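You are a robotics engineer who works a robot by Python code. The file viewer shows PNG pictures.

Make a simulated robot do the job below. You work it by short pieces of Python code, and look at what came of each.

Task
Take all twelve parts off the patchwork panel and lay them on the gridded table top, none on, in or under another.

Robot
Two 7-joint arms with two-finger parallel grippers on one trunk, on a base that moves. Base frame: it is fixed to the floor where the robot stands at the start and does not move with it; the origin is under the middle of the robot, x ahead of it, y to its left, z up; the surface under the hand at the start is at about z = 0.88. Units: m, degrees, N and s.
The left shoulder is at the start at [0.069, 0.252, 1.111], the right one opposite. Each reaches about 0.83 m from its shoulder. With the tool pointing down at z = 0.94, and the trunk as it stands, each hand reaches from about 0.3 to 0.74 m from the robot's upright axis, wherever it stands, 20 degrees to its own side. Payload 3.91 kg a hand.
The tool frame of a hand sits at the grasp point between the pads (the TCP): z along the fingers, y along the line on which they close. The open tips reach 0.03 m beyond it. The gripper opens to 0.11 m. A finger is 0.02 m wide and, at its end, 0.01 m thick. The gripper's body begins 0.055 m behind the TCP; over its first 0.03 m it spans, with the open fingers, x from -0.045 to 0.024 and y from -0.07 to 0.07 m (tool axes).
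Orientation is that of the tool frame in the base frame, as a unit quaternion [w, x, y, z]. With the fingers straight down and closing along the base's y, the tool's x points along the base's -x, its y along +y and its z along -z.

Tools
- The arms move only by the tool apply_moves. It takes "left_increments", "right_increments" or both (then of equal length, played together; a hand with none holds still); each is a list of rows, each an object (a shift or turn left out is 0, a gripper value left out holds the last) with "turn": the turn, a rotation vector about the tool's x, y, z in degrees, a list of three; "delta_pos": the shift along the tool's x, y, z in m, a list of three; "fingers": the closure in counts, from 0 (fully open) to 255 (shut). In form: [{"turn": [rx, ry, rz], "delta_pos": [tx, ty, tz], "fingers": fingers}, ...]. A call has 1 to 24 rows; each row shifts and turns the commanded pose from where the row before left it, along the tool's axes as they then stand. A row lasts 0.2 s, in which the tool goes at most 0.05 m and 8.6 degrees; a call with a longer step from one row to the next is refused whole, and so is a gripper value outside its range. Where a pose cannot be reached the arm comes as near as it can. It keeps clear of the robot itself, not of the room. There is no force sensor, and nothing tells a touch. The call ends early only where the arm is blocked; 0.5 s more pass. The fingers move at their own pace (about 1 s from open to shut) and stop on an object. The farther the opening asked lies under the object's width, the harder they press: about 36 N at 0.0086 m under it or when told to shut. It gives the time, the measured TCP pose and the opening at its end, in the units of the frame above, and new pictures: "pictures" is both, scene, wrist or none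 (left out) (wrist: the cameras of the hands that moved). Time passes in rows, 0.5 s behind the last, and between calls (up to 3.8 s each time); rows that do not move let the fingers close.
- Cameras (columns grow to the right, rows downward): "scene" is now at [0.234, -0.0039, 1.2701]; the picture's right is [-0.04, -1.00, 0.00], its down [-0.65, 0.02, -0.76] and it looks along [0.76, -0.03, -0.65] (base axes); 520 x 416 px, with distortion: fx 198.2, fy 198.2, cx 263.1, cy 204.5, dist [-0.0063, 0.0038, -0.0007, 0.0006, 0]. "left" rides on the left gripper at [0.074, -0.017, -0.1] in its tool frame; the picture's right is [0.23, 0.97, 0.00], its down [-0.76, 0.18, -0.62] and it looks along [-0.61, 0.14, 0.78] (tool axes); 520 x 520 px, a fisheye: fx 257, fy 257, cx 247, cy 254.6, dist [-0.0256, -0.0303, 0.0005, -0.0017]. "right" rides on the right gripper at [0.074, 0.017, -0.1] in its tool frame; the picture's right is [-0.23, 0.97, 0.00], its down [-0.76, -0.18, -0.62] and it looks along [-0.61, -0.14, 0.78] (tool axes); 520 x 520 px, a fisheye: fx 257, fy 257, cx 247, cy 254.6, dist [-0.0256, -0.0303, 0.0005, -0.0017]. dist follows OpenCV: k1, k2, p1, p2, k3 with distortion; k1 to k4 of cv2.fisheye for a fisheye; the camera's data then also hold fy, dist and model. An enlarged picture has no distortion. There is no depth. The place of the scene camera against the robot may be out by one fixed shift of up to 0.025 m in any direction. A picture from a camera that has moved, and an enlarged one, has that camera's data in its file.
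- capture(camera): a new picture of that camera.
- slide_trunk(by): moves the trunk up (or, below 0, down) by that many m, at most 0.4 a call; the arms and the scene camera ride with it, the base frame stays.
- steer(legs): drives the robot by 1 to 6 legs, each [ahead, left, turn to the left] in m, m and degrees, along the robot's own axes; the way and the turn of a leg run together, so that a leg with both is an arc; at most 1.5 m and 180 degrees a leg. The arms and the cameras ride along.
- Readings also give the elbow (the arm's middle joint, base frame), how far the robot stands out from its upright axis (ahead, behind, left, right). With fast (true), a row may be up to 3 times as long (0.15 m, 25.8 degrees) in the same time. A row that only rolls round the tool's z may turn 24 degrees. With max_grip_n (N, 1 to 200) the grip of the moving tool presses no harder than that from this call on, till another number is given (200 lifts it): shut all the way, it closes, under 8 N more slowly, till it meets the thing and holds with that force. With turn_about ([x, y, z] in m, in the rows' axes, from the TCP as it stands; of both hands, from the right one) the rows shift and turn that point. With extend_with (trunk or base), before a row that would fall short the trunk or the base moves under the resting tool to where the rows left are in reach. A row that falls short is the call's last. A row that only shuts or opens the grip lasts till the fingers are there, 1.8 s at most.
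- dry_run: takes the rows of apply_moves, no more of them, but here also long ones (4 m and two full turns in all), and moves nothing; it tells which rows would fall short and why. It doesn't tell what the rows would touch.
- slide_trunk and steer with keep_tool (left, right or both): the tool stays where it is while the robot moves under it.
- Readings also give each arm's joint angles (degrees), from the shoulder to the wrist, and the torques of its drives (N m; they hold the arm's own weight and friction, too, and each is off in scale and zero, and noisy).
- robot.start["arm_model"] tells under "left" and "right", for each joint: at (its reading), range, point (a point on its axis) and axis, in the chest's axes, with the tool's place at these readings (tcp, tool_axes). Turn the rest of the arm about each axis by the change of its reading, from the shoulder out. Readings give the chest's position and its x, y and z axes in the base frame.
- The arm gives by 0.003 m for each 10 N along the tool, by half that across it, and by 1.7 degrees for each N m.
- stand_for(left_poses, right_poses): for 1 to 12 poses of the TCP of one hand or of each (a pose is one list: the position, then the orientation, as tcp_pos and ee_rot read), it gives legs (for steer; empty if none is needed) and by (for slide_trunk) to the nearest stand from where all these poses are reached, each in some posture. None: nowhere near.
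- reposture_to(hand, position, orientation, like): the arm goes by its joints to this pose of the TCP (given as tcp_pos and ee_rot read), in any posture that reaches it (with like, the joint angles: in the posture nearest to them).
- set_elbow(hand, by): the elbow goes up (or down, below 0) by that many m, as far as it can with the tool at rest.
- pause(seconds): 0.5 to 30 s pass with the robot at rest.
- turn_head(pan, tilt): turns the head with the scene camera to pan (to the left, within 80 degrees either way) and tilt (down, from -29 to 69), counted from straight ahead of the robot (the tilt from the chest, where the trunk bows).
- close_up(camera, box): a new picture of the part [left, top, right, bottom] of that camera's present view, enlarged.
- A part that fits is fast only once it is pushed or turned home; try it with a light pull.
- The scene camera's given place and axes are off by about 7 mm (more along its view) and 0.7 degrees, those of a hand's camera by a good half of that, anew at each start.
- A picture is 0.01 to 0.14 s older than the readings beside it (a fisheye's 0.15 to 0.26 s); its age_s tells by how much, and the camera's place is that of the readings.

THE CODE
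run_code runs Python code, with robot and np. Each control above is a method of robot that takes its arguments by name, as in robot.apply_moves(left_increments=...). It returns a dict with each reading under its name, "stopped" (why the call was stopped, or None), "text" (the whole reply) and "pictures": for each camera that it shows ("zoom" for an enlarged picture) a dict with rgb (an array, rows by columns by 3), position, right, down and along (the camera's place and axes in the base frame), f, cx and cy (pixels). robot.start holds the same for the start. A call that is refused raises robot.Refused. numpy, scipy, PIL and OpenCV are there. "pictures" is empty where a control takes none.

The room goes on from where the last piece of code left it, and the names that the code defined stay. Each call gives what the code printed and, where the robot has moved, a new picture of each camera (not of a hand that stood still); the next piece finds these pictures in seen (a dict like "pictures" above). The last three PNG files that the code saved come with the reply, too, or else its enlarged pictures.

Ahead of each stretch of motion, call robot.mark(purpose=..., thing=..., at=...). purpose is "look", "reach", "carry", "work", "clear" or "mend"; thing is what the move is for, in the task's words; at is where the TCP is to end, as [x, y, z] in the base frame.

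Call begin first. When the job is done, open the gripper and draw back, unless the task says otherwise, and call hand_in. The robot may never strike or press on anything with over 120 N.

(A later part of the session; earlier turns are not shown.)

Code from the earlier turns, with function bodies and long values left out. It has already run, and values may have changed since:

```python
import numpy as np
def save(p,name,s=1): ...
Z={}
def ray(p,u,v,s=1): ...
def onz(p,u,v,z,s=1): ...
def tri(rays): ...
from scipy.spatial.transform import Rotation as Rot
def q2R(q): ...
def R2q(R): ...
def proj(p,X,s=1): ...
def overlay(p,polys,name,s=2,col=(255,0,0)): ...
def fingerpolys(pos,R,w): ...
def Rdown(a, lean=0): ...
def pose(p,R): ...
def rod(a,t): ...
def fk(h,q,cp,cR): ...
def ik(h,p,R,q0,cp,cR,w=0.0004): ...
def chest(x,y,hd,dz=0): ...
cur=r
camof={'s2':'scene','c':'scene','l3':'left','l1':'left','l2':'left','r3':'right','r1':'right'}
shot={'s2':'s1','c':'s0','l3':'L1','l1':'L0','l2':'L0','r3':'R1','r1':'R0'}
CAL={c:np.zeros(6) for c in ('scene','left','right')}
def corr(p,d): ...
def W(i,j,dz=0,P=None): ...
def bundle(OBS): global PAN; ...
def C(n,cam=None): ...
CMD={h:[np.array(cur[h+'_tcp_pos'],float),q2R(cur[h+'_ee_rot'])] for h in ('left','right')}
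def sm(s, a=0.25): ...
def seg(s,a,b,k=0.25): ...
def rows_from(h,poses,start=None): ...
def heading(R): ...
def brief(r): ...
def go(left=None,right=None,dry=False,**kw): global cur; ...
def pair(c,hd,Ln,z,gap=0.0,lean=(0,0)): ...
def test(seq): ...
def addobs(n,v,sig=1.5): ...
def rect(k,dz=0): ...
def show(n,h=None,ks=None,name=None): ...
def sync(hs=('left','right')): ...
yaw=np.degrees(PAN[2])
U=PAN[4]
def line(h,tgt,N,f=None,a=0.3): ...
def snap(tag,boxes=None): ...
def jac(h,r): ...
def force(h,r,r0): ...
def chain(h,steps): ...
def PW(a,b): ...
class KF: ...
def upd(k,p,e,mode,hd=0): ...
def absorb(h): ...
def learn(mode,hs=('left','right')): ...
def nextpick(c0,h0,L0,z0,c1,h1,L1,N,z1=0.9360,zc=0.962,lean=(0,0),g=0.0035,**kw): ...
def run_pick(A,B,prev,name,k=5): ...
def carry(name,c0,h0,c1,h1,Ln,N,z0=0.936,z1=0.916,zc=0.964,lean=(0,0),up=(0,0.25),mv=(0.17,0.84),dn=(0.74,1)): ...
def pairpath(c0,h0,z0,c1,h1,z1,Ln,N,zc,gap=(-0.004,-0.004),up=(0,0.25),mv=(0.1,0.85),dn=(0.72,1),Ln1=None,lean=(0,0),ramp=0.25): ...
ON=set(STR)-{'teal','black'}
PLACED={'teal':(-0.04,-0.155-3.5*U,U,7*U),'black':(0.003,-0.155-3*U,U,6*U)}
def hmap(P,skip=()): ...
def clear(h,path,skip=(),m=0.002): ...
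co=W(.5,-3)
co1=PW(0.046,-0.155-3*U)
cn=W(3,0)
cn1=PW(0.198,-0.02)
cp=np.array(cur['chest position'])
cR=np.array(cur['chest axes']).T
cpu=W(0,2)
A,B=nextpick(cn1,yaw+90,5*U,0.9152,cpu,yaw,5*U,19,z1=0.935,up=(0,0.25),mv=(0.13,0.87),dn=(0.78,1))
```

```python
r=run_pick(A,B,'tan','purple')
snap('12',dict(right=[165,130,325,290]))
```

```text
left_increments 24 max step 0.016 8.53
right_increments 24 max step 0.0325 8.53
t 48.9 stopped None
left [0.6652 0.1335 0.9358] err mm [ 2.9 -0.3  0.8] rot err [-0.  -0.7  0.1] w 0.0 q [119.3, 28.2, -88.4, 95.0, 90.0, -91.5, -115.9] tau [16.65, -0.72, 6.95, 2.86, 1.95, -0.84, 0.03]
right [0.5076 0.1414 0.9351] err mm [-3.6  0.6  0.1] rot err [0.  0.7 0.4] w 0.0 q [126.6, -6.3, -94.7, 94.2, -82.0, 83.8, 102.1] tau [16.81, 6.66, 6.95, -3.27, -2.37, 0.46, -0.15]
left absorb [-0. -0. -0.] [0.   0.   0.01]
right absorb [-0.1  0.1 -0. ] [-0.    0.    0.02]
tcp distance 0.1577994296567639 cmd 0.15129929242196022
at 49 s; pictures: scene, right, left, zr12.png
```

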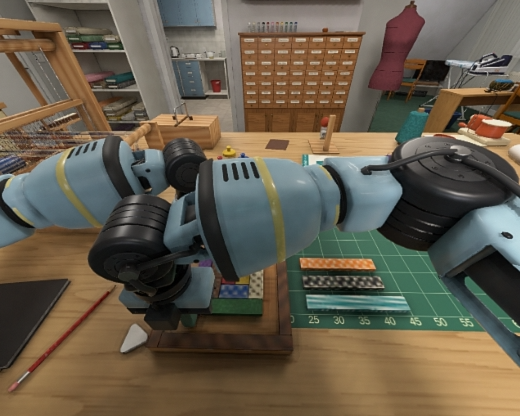

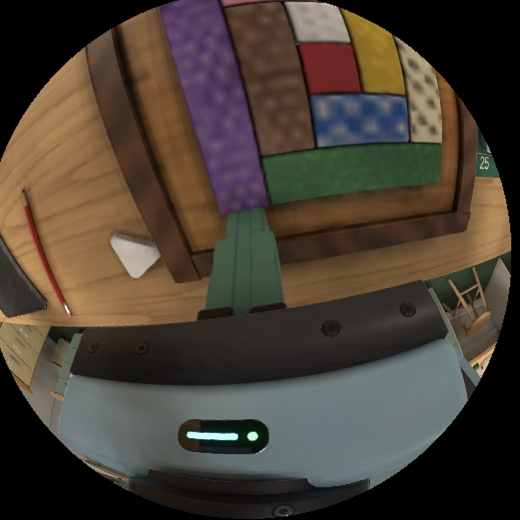

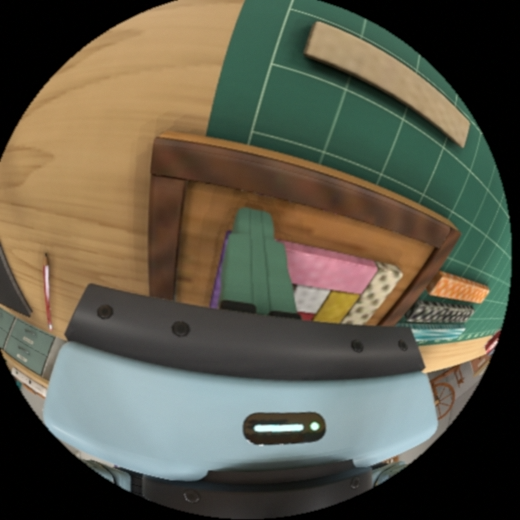

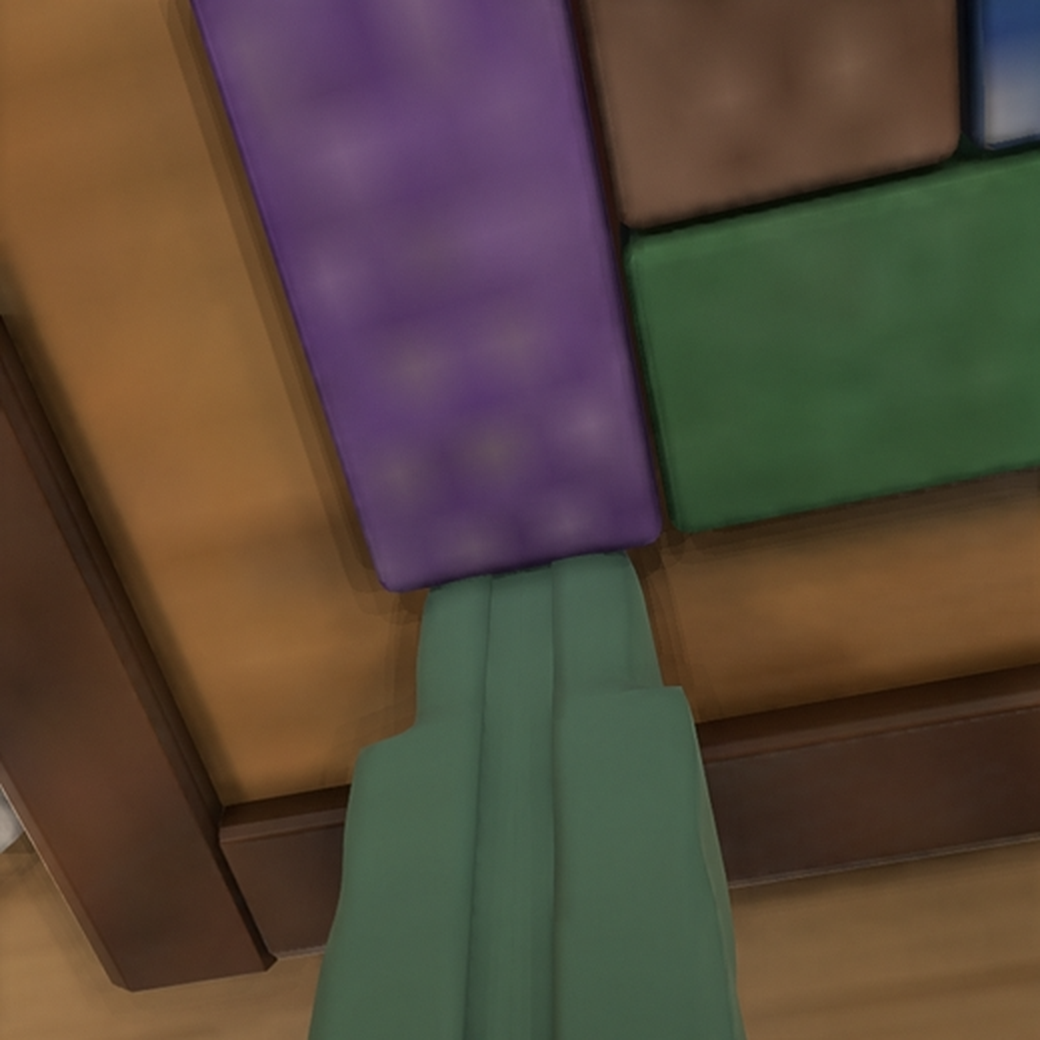

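```python
cp1=PW(0.155,-0.02)
r=carry('purple',cpu,yaw,cp1,yaw+90,5*U,24,z0=0.935,z1=0.9155,zc=0.963,up=(0,0.24),mv=(0.16,0.83),dn=(0.77,1))
ON.discard('purple');PLACED['purple']=(0.155,-0.02,U,5*U)
cg=W(-2,-.5)
A,B=nextpick(cp1,yaw+90,5*U,0.9155,cg,yaw+90,4*U,15,z1=0.935,up=(0,0.3),mv=(0.2,0.8),dn=(0.72,1))
clear('left',A);clear('right',B)
d=go(A,B,dry=True)
# whole later sequence at this spacing
cg1=PW(0.089,-0.155-2*U);cc=W(.5,-2);cc1=PW(0.132,-0.145-2*U)
seq=[(A[4],B[4]),(A[-1],B[-1]),pair(cg,yaw+90,4*U,0.962,gap=-.004),pair(cg1,yaw+90,4*U,0.962,gap=-.004),pair(cg1,yaw+90,4*U,0.915,gap=-.004),pair(cg1,yaw+90,4*U,0.962,gap=.003)]
for t in np.linspace(0,1,6)[1:]: seq.append(pair(cg1+(cc-cg1)*t,yaw+90-90*t,4*U,0.962,gap=.003))
seq+=[pair(cc,yaw,4*U,0.935,gap=-.004),pair(cc,yaw,4*U,0.962,gap=-.004)]
for t in np.linspace(0,1,8)[1:]: seq.append(pair(cc+(cc1-cc)*t,yaw+90*t,4*U,0.962,gap=-.004))
seq+=[pair(cc1,yaw+90,4*U,0.915,gap=-.004)]
d=go([s[0] for s in seq],[s[1] for s in seq],dry=True)
```

```text
left_increments 24 max step 0.0142 7.46
right_increments 24 max step 0.0241 7.46
every row is in reach
left_increments 24 max step 0.0142 7.46
right_increments 24 max step 0.0241 7.46
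t 54.2 stopped None
left [0.7421 0.1337 0.9153] err mm [ 0.5  3.6 -0.2] rot err [ 0.6 -0.   0.1] w 0.0 q [119.5, 19.6, -91.9, 72.0, 90.6, -89.1, -40.2] tau [19.28, -5.19, 8.77, 2.14, 1.23, 1.33, 0.03]
right [ 0.7368 -0.0247  0.9151] err mm [ 2.2 -3.7 -0.4] rot err [-0.7  0.1 -0.3] w 0.0 q [120.2, 10.3, -93.1, 66.4, -88.0, 88.5, -30.8] tau [19.85, -3.26, 8.59, 0.62, 0.85, -1.89, -0.12]
left absorb [ 0.  0. -0.] [0. 0. 0.]
right absorb [ 0.3 -0.1 -0. ] [ 0.    0.   -0.02]
left tip clearance mm [-6, -6, 6, 13, 28, 42, 26, 26, 26, 31, 31, 31, 31, 26, 16, 7, 4, -6, -6, -6]
right tip clearance mm [-6, -6, 6, 13, 28, 42, 26, 26, 26, 26, 26, 26, 31, 26, 16, 7, 4, -6, -6, -6]
left_increments 20 max step 0.0312 0.0
right_increments 20 max step 0.0314 0.01
every row is in reach
left_increments 21 max step 0.2442 18.0
right_increments 21 max step 0.2442 18.0
every row is in reach
at 54 s; pictures: scene, right, left
```

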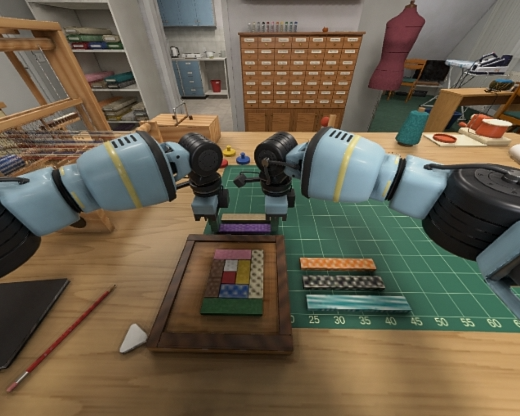

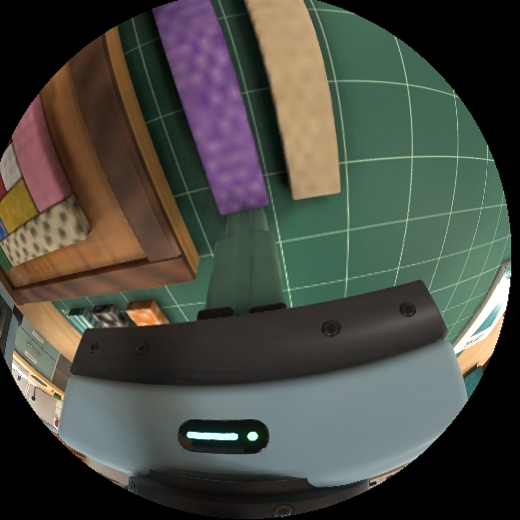

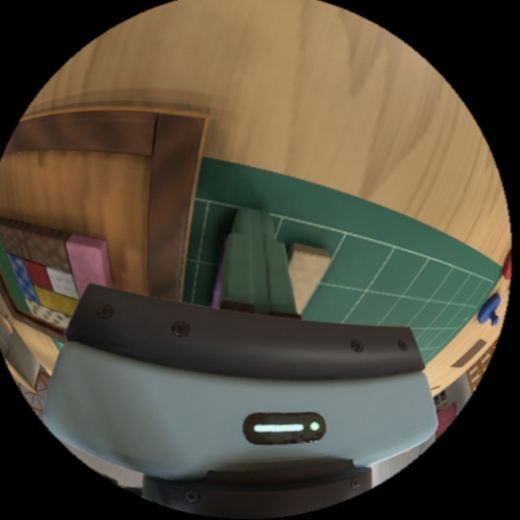

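```python
n='s13';Z[n]=robot.close_up(camera='scene',box=[185,135,305,231])['pictures']['zoom'];camof[n]='scene';shot[n]=n
pR=np.array(cur['right_tcp_pos']);RR=q2R(cur['right_ee_rot']);pL=np.array(cur['left_tcp_pos']);RL=q2R(cur['left_ee_rot'])
def tp(p,R,P): return np.array(P)@R.T+p
polys=[tp(pR,RR,[[x,0.017,-0.14],[x,0.017,-0.07]]) for x in (0.074,0.09,0.1)]+[tp(pR,RR,[[0.06,0.017,-0.1],[0.11,0.017,-0.1]])]
polys+=[tp(pL,RL,[[x,0,-0.15],[x,0,-0.055]]) for x in (-0.045,)]+[tp(pL,RL,[[-0.06,0,-0.1],[-0.03,0,-0.1]])]
overlay(C(n),polys,'o13.png')
n='r13';Z[n]=robot.close_up(camera='right',box=[100,0,400,150])['pictures']['zoom'];save(Z[n],'zr13.png',2)
n='l13';Z[n]=robot.close_up(camera='left',box=[100,380,400,520])['pictures']['zoom'];save(Z[n],'zl13.png',2)
# where does the robot's own check stop the hands?
for Ln in (3.5,3,2.5):
    a,b=pair(cg,yaw+90,Ln*U,0.935,gap=-0.004)
    d=go([A[4],A[-1],a],[B[4],B[-1],b],dry=True)
```

```text
left_increments 3 max step 0.2119 0.0
right_increments 3 max step 0.2131 0.02
every row is in reach
left_increments 3 max step 0.2119 0.0
right_increments 3 max step 0.2131 0.02
left hand would fall short: row 3 (row 3: the arm would meet the other arm; short by 0.008 m and 0.0 degrees; another posture of the arm reaches the last pose; with extend_with the robot looks for a place from which the rows are in reach)
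right hand would fall short: row 3 (row 3: the arm would meet the other arm; short by 0.007 m and 0.0 degrees; another posture of the arm reaches the last pose; with extend_with the robot looks for a place from which the rows are in reach)
left_increments 3 max step 0.2119 0.0
right_increments 3 max step 0.2131 0.02
left hand would fall short: row 3 (row 3: the arm would meet the other arm; short by 0.019 m and 0.0 degrees; another posture of the arm reaches the last pose; with extend_with the robot looks for a place from which the rows are in reach)
right hand would fall short: row 3 (row 3: the arm would meet the other arm; short by 0.01 m and 0.0 degrees; another posture of the arm reaches the last pose; with extend_with the robot looks for a place from which the rows are in reach)
at 54 s; pictures: scene, o13.png, zr13.png, zl13.png
```

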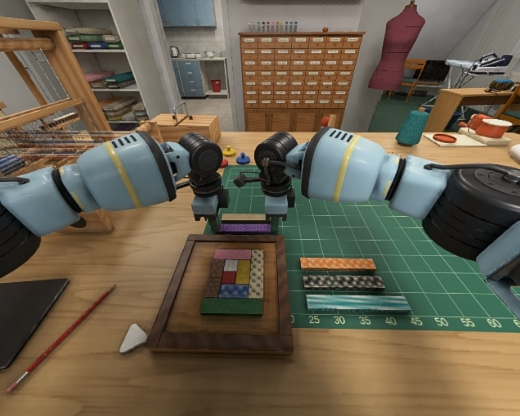

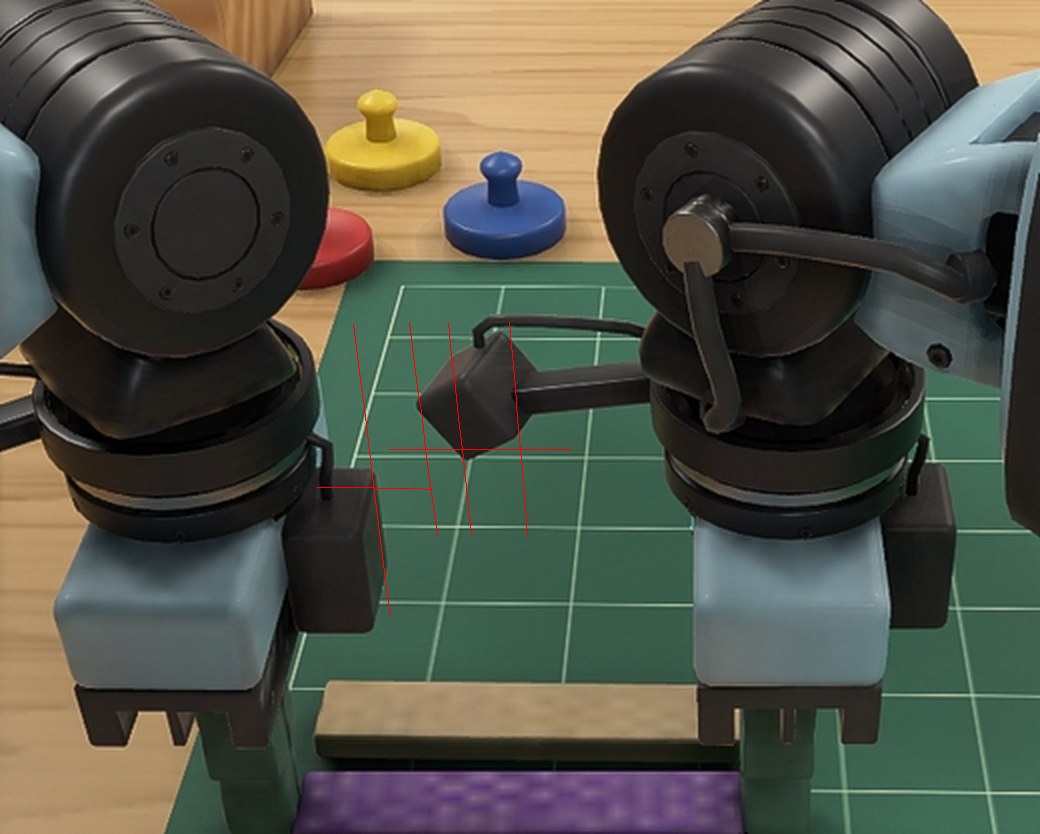

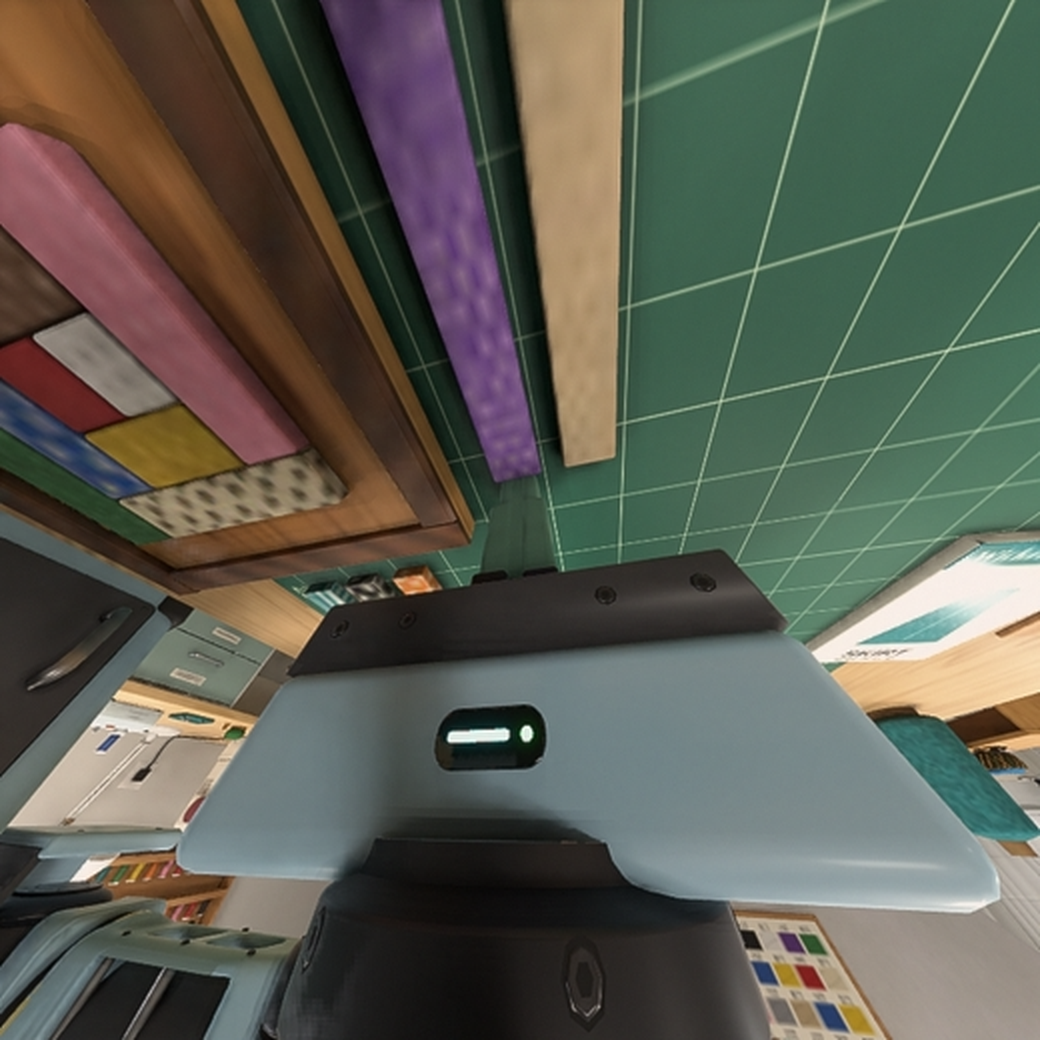

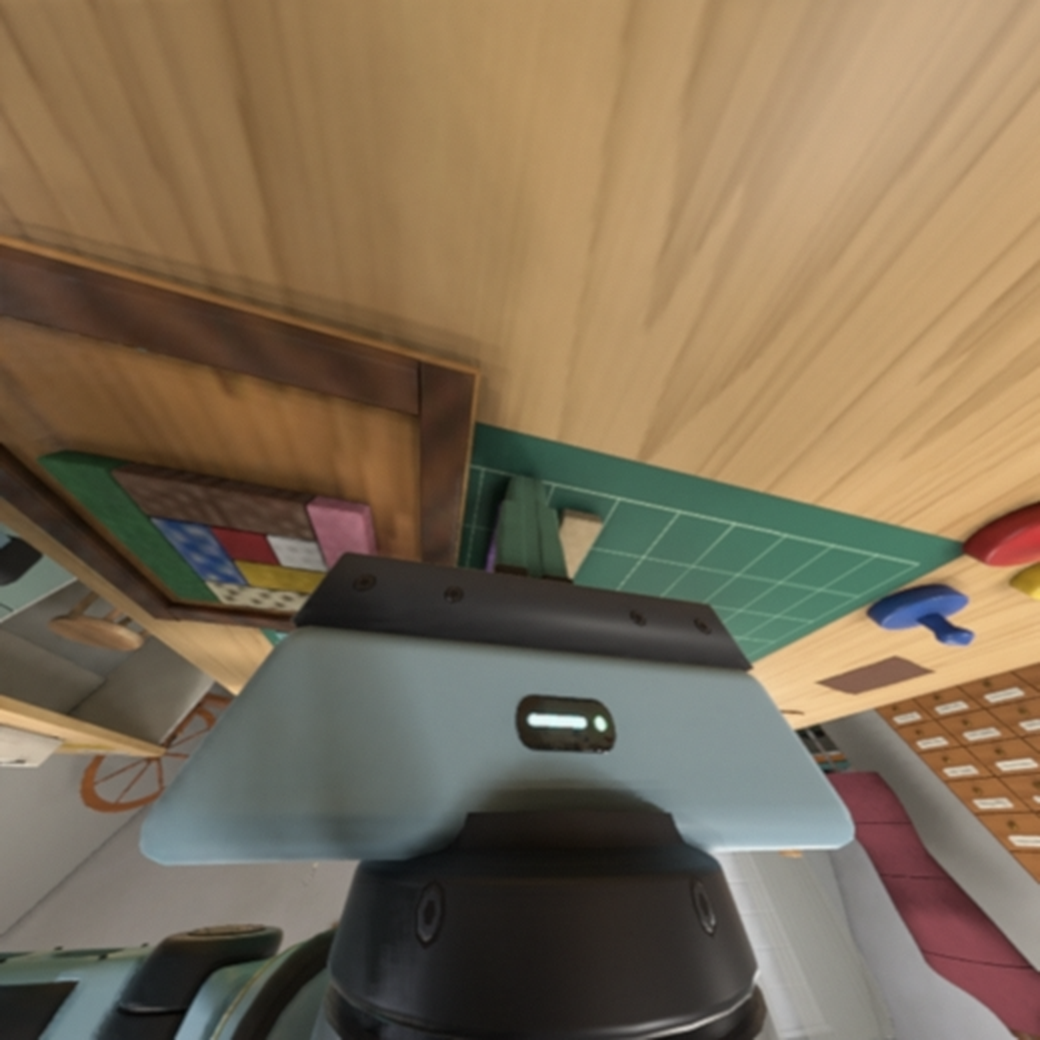

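```python
def pair(c,hd,Ln,z,gap=0.0,lean=0.0):
    if not np.isscalar(lean): lean=abs(lean[0])
    d=np.array([np.cos(np.radians(hd)),np.sin(np.radians(hd)),0]);c=np.array([c[0],c[1],z]);o=Ln/2+0.01+gap+0.029*np.sin(np.radians(lean))
    return (c+d*o,Rdown(hd,-lean)),(c-d*o,Rdown(hd,lean))
def pairpath(c0,h0,z0,c1,h1,z1,Ln,N,zc,gap=(-0.004,-0.004),up=(0,0.25),mv=(0.1,0.85),dn=(0.72,1),Ln1=None,lean=(0,0),ramp=0.25):
    A=[];B=[];c0=np.array(c0)[:2];c1=np.array(c1)[:2];Ln1=Ln if Ln1 is None else Ln1
    for k in range(1,N+1):
        s=k/N;m=seg(s,*mv,ramp)
        z=z0+(zc-z0)*seg(s,*up,0.4)+(z1-zc)*seg(s,*dn,0.4)
        a,b=pair(c0+(c1-c0)*m,h0+(h1-h0)*m,Ln+(Ln1-Ln)*m,z,gap=gap[0]+(gap[1]-gap[0])*m,lean=lean[0]+(lean[1]-lean[0])*m);A.append(a);B.append(b)
    return A,B
def nextpick(c0,h0,L0,z0,c1,h1,L1,N,z1=0.9360,zc=0.962,lean=(0,0),g=0.0035,**kw):
    a,b=pair(c0,h0,L0,z0+0.001,gap=g,lean=lean[0])
    A=line('left',a,2);B=line('right',b,2)
    A2,B2=pairpath(c0,h0,z0+0.001,c1,h1,z1,L0,N,zc,gap=(g,g),Ln1=L1,lean=lean,**kw)
    A+=A2;B+=B2
    for gg in (0.001,-0.002,-0.004):
        a,b=pair(c1,h1,L1,z1,gap=gg,lean=lean[1]);A.append(a);B.append(b)
    return A,B
A,B=nextpick(cp1,yaw+90,5*U,0.9155,cg,yaw+90,4*U,15,z1=0.9345,lean=(0,4),up=(0,0.3),mv=(0.2,0.8),dn=(0.72,1))
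clear('left',A);clear('right',B)
print(A[-1][0],A[-1][1][:,2],B[-1][0],B[-1][1][:,2])
d=go(A,B,dry=True)
assert 'every row is in reach' in d['text']
r=run_pick(A,B,'purple','green')
snap('14',dict(right=[165,130,325,290],scene=[160,190,320,318]))
```

```text
left tip clearance mm [-6, -6, 6, 13, 28, 42, 26, 26, 26, 31, 30, 30, 30, 26, 15, 6, 3, -6, -6, -6]
right tip clearance mm [-6, -6, 6, 13, 28, 42, 26, 26, 26, 26, 25, 25, 30, 26, 15, 6, 3, -6, -6, -6]
[0.5308 0.134  0.9345] [-0.0032 -0.0697 -0.9976] [0.5249 0.0067 0.9345] [ 0.0032  0.0697 -0.9976]
left_increments 20 max step 0.0312 0.59
right_increments 20 max step 0.0313 0.59
every row is in reach
left_increments 20 max step 0.0312 0.59
right_increments 20 max step 0.0313 0.59
t 58.5 stopped None
left [0.5312 0.1378 0.9348] err mm [0.4 3.8 0.3] rot err [ 0.8 -0.1  0.1] w 0.0 q [120.9, 38.0, -88.7, 125.5, 92.7, -87.8, -5.2] tau [15.0, -3.75, 8.35, -0.08, 0.27, 2.11, 0.04]
right [0.5244 0.0034 0.9321] err mm [-0.5 -3.3 -2.4] rot err [-0.5  0.  -0.2] w 0.0 q [123.2, 20.0, -91.2, 116.8, -87.1, 85.1, 9.8] tau [16.4, -2.98, 9.59, -1.08, -0.61, -2.8, -0.04]
left absorb [ 0. -0. -0.] [-0.   -0.01  0.  ]
right absorb [-0.  0. -0.] [ 0.    0.   -0.01]
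tcp distance 0.134598997024495 cmd 0.12743231672586852
at 59 s; pictures: scene, right, left, zr14.png, zs14.png
```

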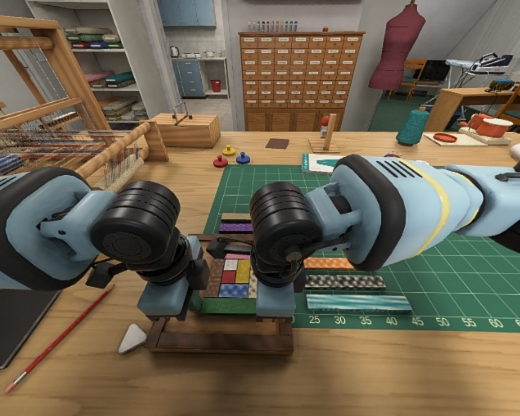

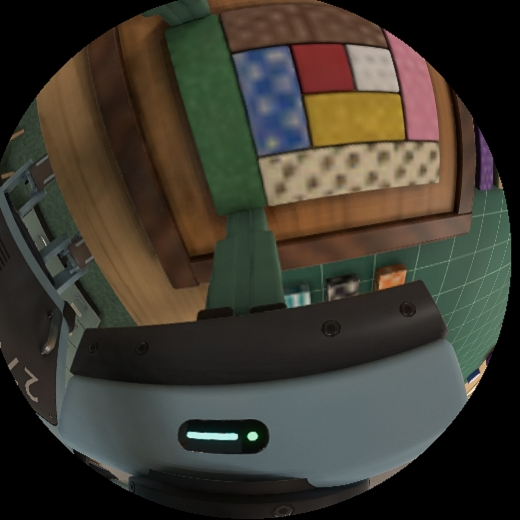

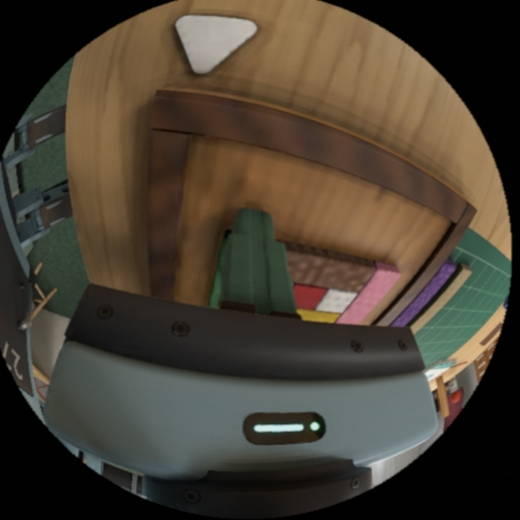

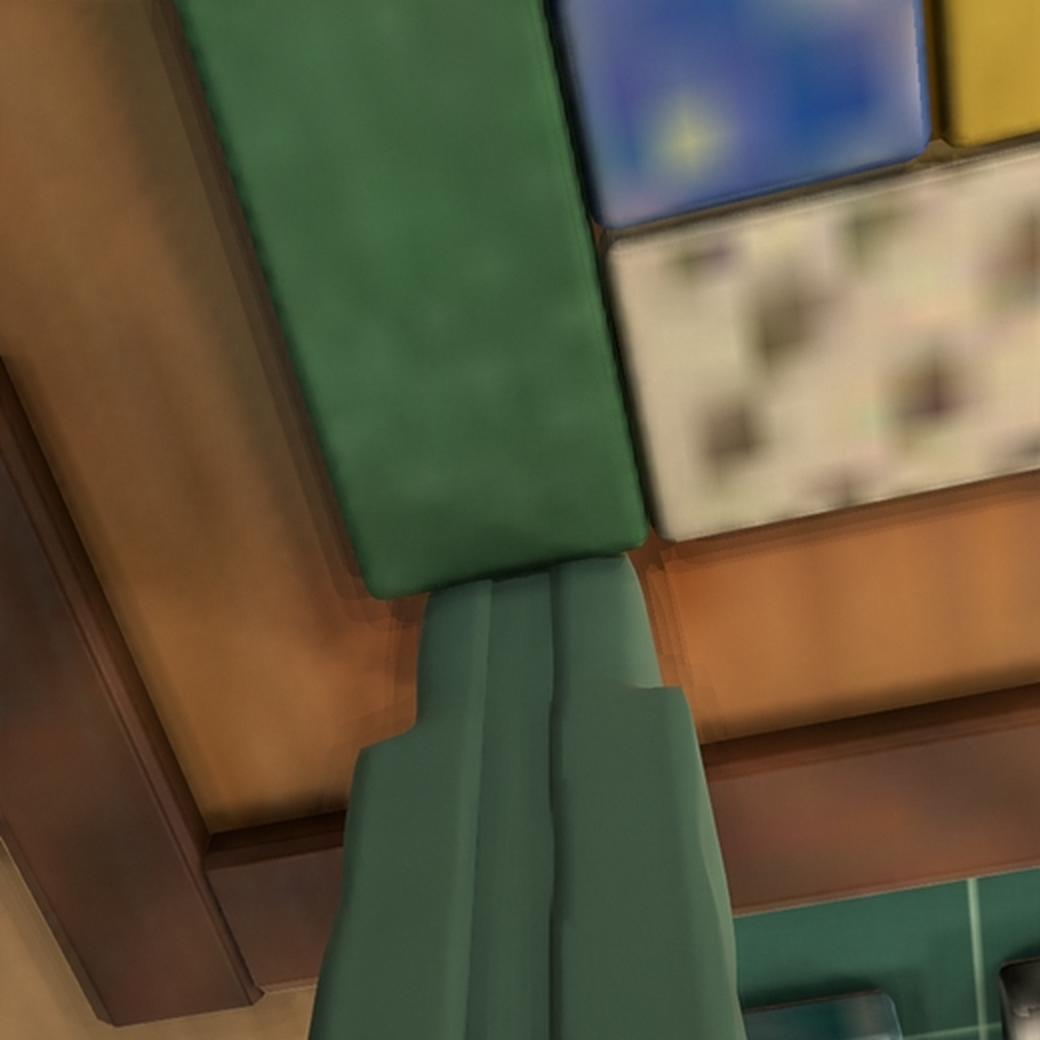

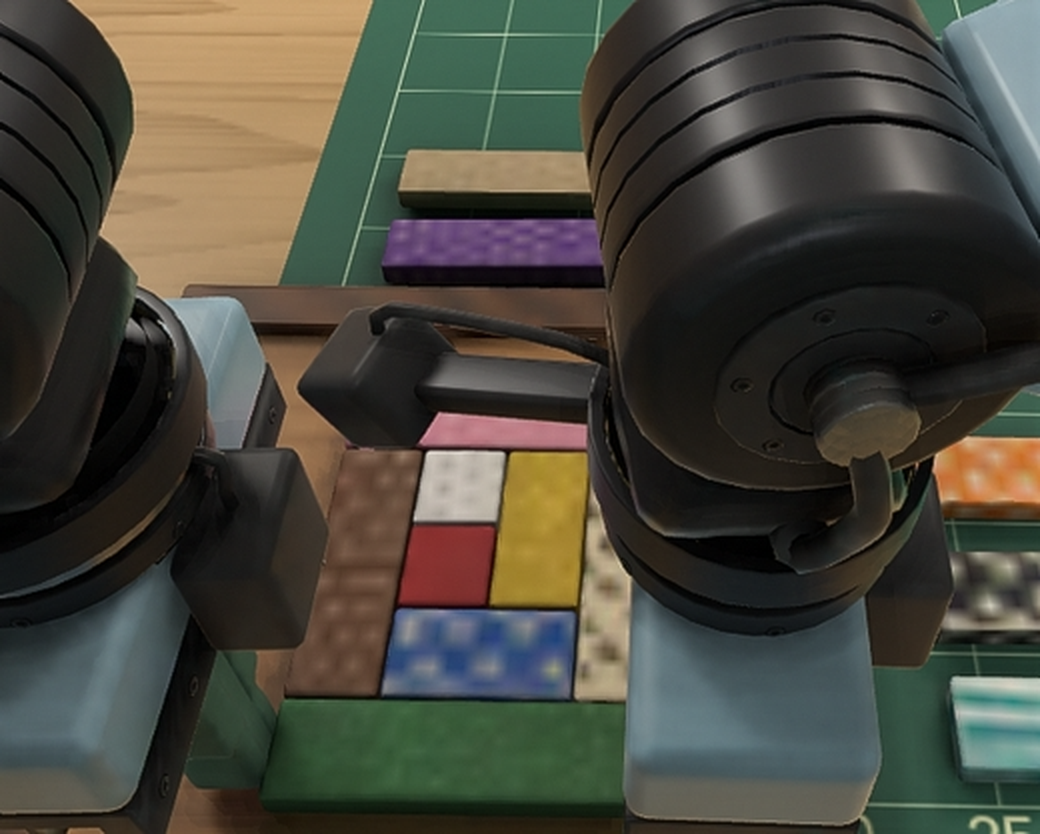

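```python
r=carry('green',cg,yaw+90,cg1,yaw+90,4*U,21,z0=0.9345,z1=0.915,zc=0.963,lean=(4,4),up=(0,0.27),mv=(0.19,0.82),dn=(0.74,1))
ON.discard('green');PLACED['green']=(0.089,-0.155-2*U,U,4*U)
A,B=nextpick(cg1,yaw+90,4*U,0.915,cc,yaw,4*U,19,z1=0.9345,lean=(4,4),up=(0,0.25),mv=(0.13,0.87),dn=(0.78,1))
clear('left',A);clear('right',B)
d=go(A,B,dry=True)
```

```text
left_increments 21 max step 0.0246 0.01
right_increments 21 max step 0.0246 0.01
every row is in reach
left_increments 21 max step 0.0246 0.01
right_increments 21 max step 0.0246 0.01
t 63.1 stopped None
left [ 0.6686 -0.0667  0.9152] err mm [2.3 2.5 0.2] rot err [ 0.8 -0.2  0.1] w 0.0 q [118.1, -3.0, -90.3, 67.7, 90.6, -86.5, -22.0] tau [18.46, -5.0, 9.02, 1.31, 0.78, 1.91, -0.04]
right [ 0.6625 -0.1998  0.9139] err mm [ 2.1 -3.3 -1.1] rot err [-0.7  0.  -0.1] w 0.0 q [119.2, 45.4, -91.9, 101.2, -88.4, 85.6, -31.5] tau [16.98, -3.83, 9.6, 1.09, 1.11, -2.31, -0.08]
left absorb [ 0.4 -0.  -0. ] [-0.   -0.02  0.03]
right absorb [0.4 0.  0. ] [-0.   -0.    0.02]
left tip clearance mm [-6, -5, 5, 11, 25, 39, 24, 25, 25, 25, 25, 25, 25, 25, 25, 25, 25, 26, 15, 6, 3, -6, -6, -6]
right tip clearance mm [-6, -5, 5, 11, 25, 31, 39, 39, 39, 39, 39, 39, 39, 25, 25, 22, 22, 20, 15, 6, 3, -6, -6, -6]
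left_increments 24 max step 0.0161 8.53
right_increments 24 max step 0.0269 8.53
every row is in reach
at 63 s; pictures: scene, right, left
```

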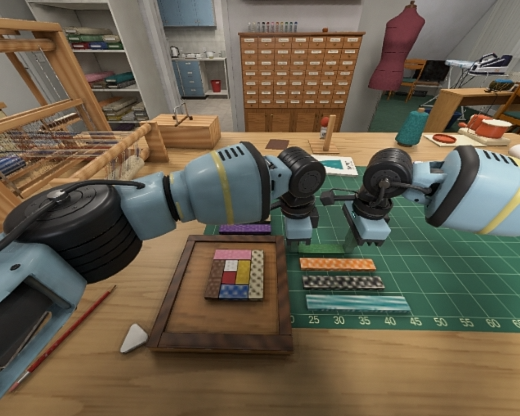

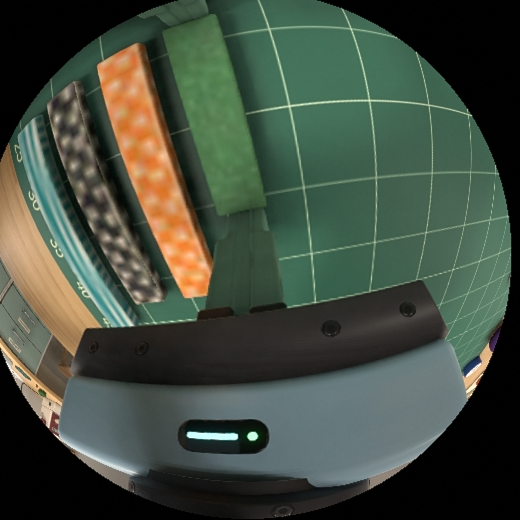

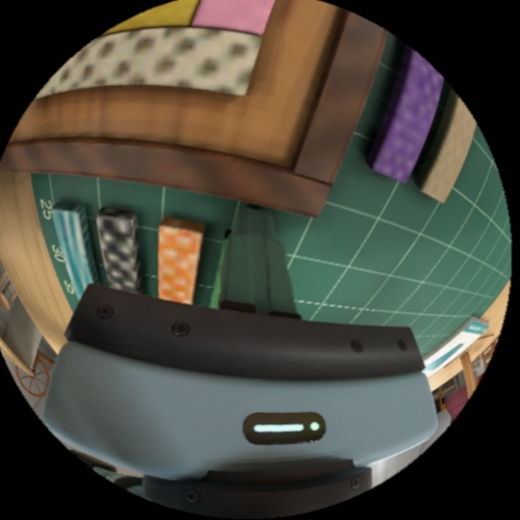

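```python
r=run_pick(A,B,'green','cream dotted')
snap('15',dict(right=[165,130,325,290]))
```

```text
left_increments 24 max step 0.0161 8.53
right_increments 24 max step 0.0269 8.53
t 68.2 stopped None
left [0.6613 0.0228 0.935 ] err mm [2.2 0.3 0.5] rot err [-0.3 -0.8 -0.2] w 0.0 q [117.8, 10.0, -87.0, 80.3, 91.7, -93.8, -112.6] tau [17.1, -1.7, 6.81, 3.23, 2.0, -0.74, 0.04]
right [0.5267 0.0285 0.9342] err mm [-5.1  0.1 -0.3] rot err [-0.   0.7  0.5] w 0.0 q [124.8, 13.0, -94.3, 112.7, -88.8, 85.8, 102.0] tau [17.55, 4.65, 8.07, -3.01, -2.44, 0.65, -0.14]
left absorb [-0.   0.1  0.1] [-0.05  0.   -0.01]
right absorb [-0. -0.  0.] [-0.01  0.    0.03]
tcp distance 0.13472301213972324 cmd 0.12746341076449721
at 68 s; pictures: scene, right, left, zr15.png
```

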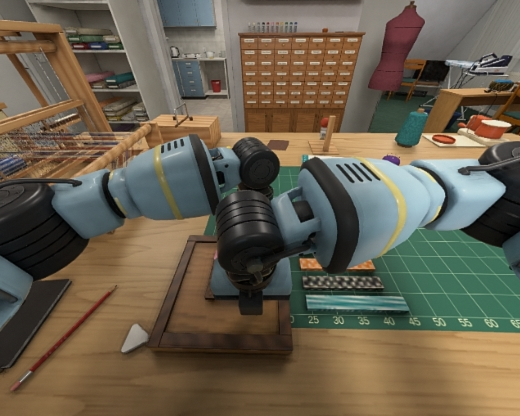

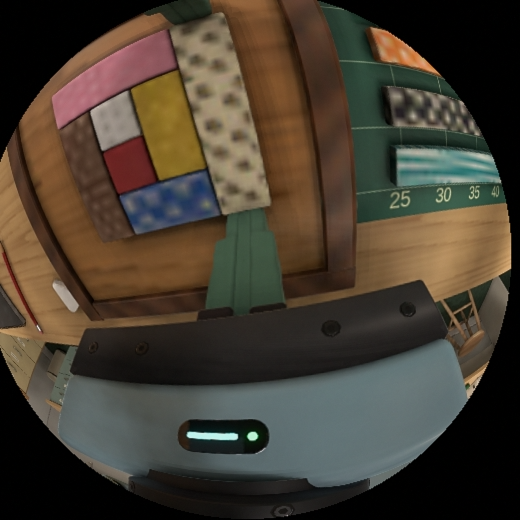

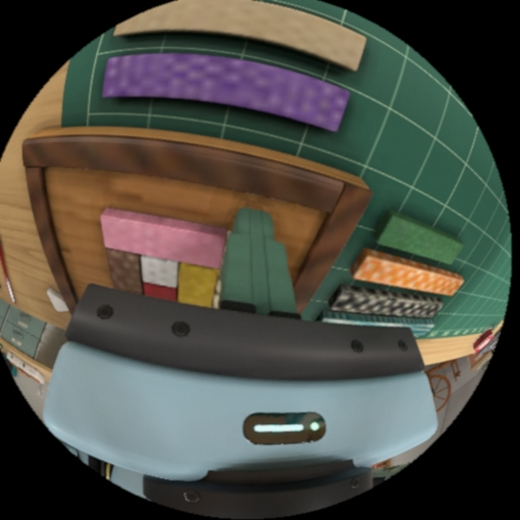

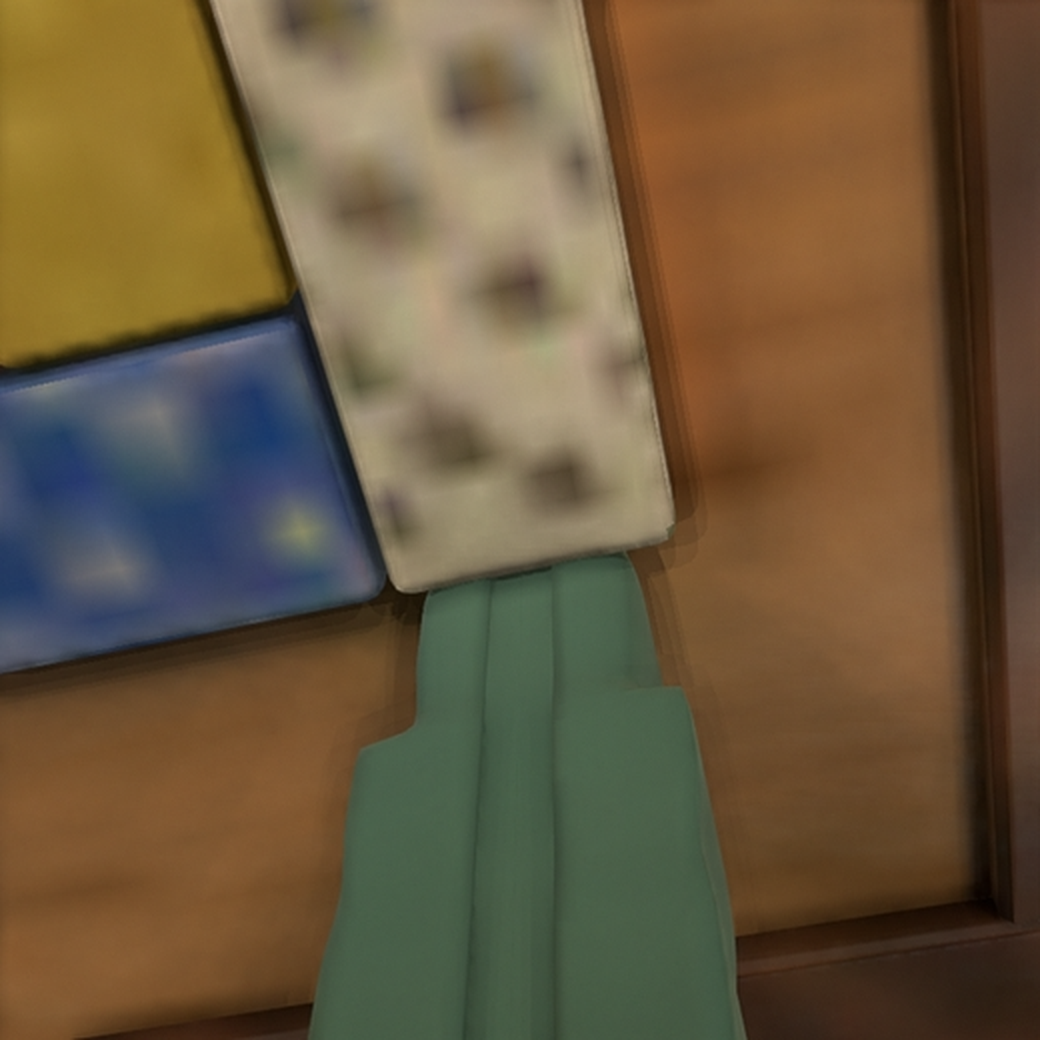

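```python
cc1=PW(0.133,-0.152-2*U)
r=carry('cream dotted',cc,yaw,cc1,yaw+90,4*U,24,z0=0.9345,z1=0.915,zc=0.963,lean=(4,4),up=(0,0.24),mv=(0.16,0.83),dn=(0.77,1))
ON.discard('cream');PLACED['cream']=(0.133,-0.152-2*U,U,4*U)
snap('16',dict(scene=[170,205,340,341]))
show('s16',ks=ON)
```

```text
left_increments 24 max step 0.0144 7.46
right_increments 24 max step 0.0243 7.46
every row is in reach
left_increments 24 max step 0.0144 7.46
right_increments 24 max step 0.0243 7.46
t 73.3 stopped None
left [ 0.71   -0.064   0.9146] err mm [-0.3  4.3 -0.4] rot err [ 1.  -0.2 -0. ] w 0.0 q [116.8, -8.0, -88.7, 52.2, 89.2, -87.5, -32.6] tau [18.4, -5.87, 7.74, 2.95, 1.38, 2.12, 0.02]
right [ 0.7056 -0.199   0.9137] err mm [ 1.2 -3.4 -1.3] rot err [-1.  -0.1 -0.4] w 0.0 q [117.9, 40.0, -90.7, 89.3, -88.8, 86.4, -37.5] tau [18.54, -6.5, 9.97, 1.73, 1.67, -2.78, -0.04]
left absorb [-0.1 -0.   0. ] [-0.   -0.02 -0.01]
right absorb [ 0.2 -0.   0.1] [-0.   -0.02 -0.01]
at 73 s; pictures: scene, right, left, zs16.png, os16.png
```

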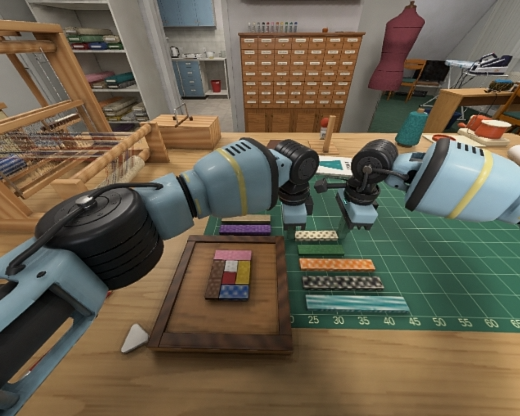

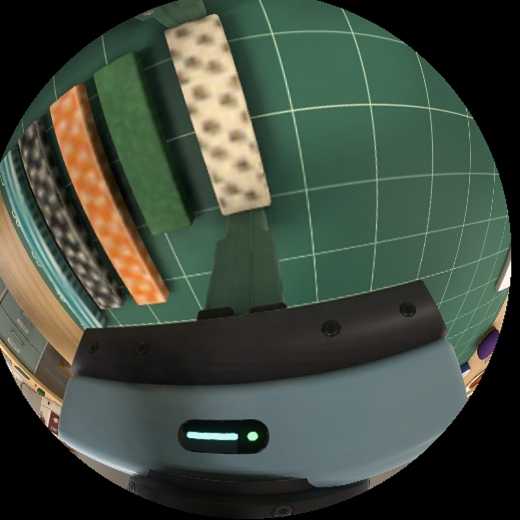

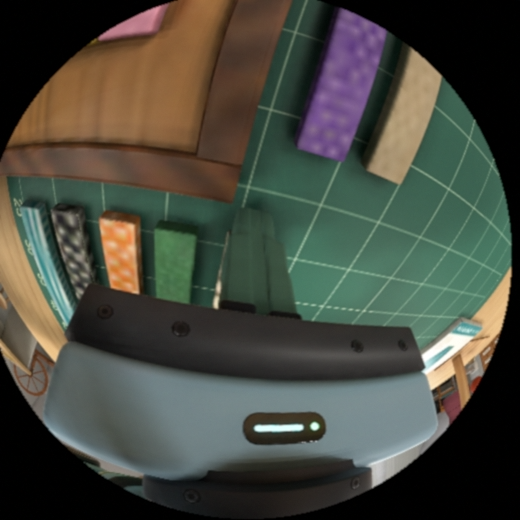

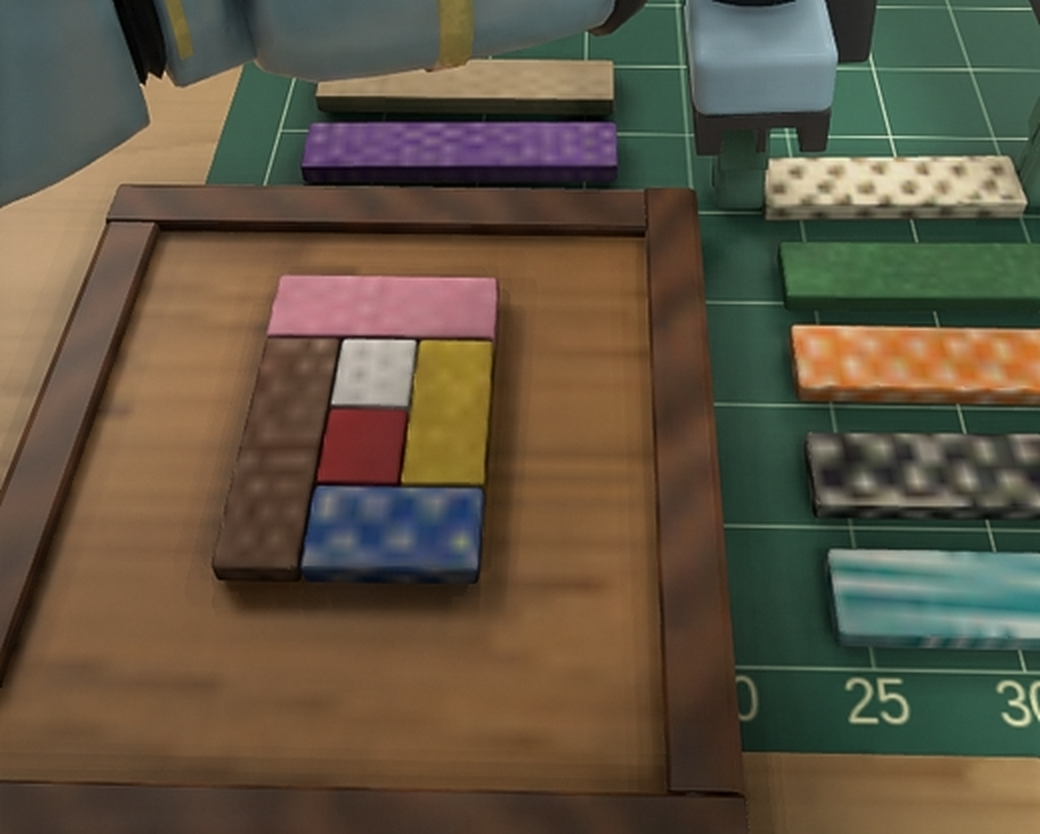

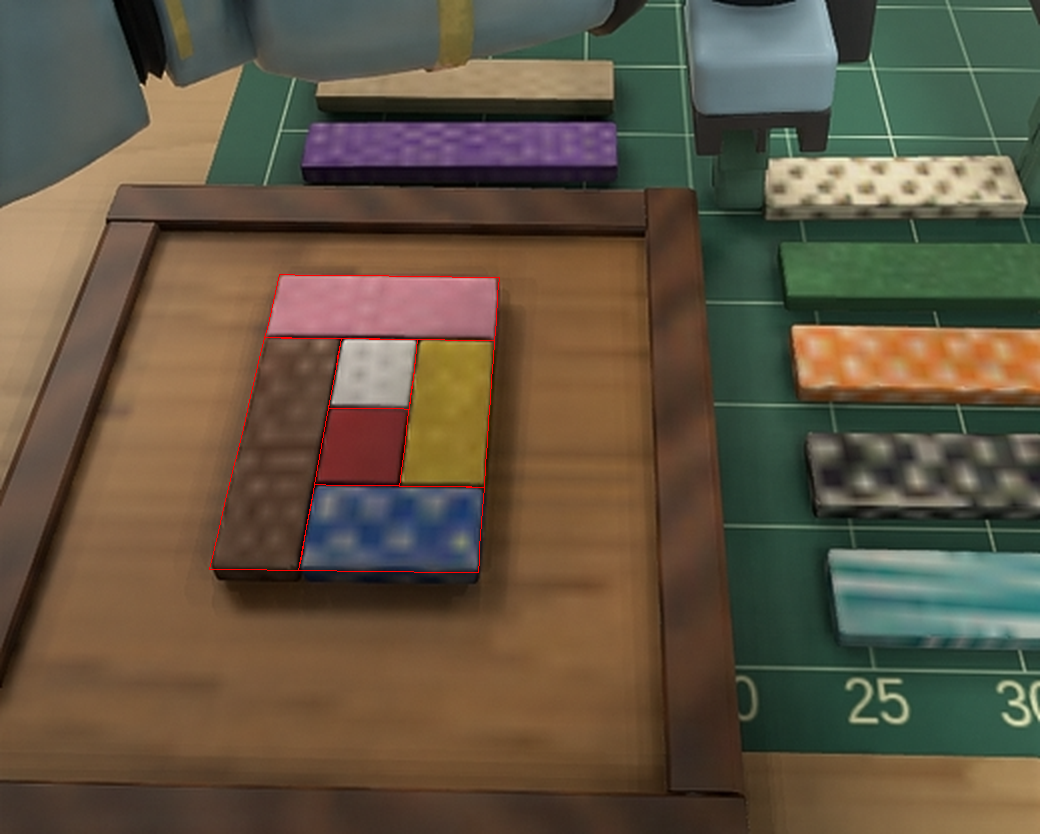

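```python
def cnt(w): return 255*(1-w/0.11)
def one(h,p1,h1,N,zc,up=(0,0.28),mv=(0.17,0.84),dn=(0.75,1),f=None,fs=(0.25,0.6),start=None,ramp=0.25):
    p0,R0=CMD[h] if start is None else start[:2];rv=Rot.from_matrix(R0.T@Rdown(h1)).as_rotvec();out=[];p1=np.array(p1)
    for k in range(1,N+1):
        s=k/N;m=seg(s,*mv,ramp);p=p0+(p1-p0)*m
        p[2]=p0[2]+(zc-p0[2])*seg(s,*up,0.4)+(p1[2]-zc)*seg(s,*dn,0.4)
        ff=None if f is None else f[0]+(f[1]-f[0])*float(np.clip((s-fs[0])/(fs[1]-fs[0]),0,1))
        out.append((p,R0@Rot.from_rotvec(rv*m).as_matrix(),ff))
    return out
def clear1(h,path,w0,skip=(),m=0.002):
    prev=CMD[h];out=[];w=w0
    for P in path:
        if len(P)>2 and P[2] is not None: w=0.11*(1-P[2]/255)
        g=np.array([[x,sg*y,0.029] for x in np.linspace(-.01-m,.01+m,5) for y in np.linspace(w/2-m,w/2+.01+m,4) for sg in (1,-1)])
        c_=[]
        for t in (.25,.5,.75,1):
            p=prev[0]+(P[0]-prev[0])*t;X=g@P[1].T+p;c_.append((X[:,2]-hmap(X,skip)).min())
        out.append(int(round(min(c_)*1000)));prev=P
    print(h,'tip clearance mm',out)
def at(p,z): return np.array([p[0],p[1],z])
ZG=0.9335
a,b=pair(cc1,yaw+90,4*U,0.916,gap=0.0035,lean=4)
A=line('left',a,2);B=line('right',b,2)
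A+=one('left',[0.48,0.29,1.04],yaw+90,20,0.975,up=(0,0.25),mv=(0.13,0.9),dn=(0.25,0.9),start=a)
B+=one('right',at(W(2,0),ZG),yaw,20,0.965,up=(0,0.25),mv=(0.15,0.85),dn=(0.78,1),f=(255,cnt(0.100)),fs=(0.25,0.6),start=b)
clear1('left',A,0);clear1('right',B,0)
print([round(float(np.linalg.norm((x[0]-y[0])[:2])),3) for x,y in zip(A,B)])
print('cam to left axis',[round(float(np.linalg.norm((x[0]+x[1]@[0,0,-0.115]-y[0]-y[1]@[0.1,0.017,-0.115])[:2])),3) for x,y in zip(A,B)])
d=go(A,B,dry=True)
print(ik('left',A[-1][0],A[-1][1],np.array(cur['left_joint angles']),cp,cR))
SS=corr(seen['scene'],CAL['scene'])
for uv in [(108,231),(162,150),(60,205)]: print('loom',onz(SS,*uv,0.8825))
```

```text
left tip clearance mm [-6, -5, 5, 12, 28, 33, 35, 39, 40, 38, 42, 48, 56, 74, 78, 86, 117, 122, 126, 128, 129, 129]
right tip clearance mm [-6, -5, 5, 11, 24, 34, 40, 42, 42, 42, 42, 29, 29, 24, 24, 24, 24, 23, 27, 16, 6, 2]
[0.135, 0.142, 0.142, 0.142, 0.143, 0.146, 0.15, 0.154, 0.16, 0.166, 0.174, 0.182, 0.191, 0.2, 0.21, 0.222, 0.237, 0.249, 0.26, 0.265, 0.265, 0.265]
cam to left axis [0.054, 0.061, 0.061, 0.061, 0.062, 0.067, 0.076, 0.092, 0.116, 0.142, 0.169, 0.196, 0.222, 0.247, 0.271, 0.294, 0.316, 0.332, 0.343, 0.348, 0.348, 0.348]
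left_increments 22 max step 0.0373 0.35
right_increments 22 max step 0.0276 8.58
every row is in reach
(array([141.1531,  66.8149, -88.7826, 135.7266, 111.846 , -98.628 , -22.1247]), np.float64(4.950121020848459e-06), np.float64(0.0011286096989884024), array([[0.2074, 0.201 , 1.1122],
       [0.2072, 0.271 , 1.1122],
       [0.2434, 0.3629, 1.1271],
       [0.353 , 0.5655, 1.1729],
       [0.4111, 0.4848, 1.1987],
       [0.4799, 0.29  , 1.23  ],
       [0.4799, 0.29  , 1.1751]]))
loom [0.7506 0.4338 0.8825]
loom [1.2644 0.4679 0.8825]
loom [0.8676 0.6487 0.8825]
at 73 s; pictures: scene
```

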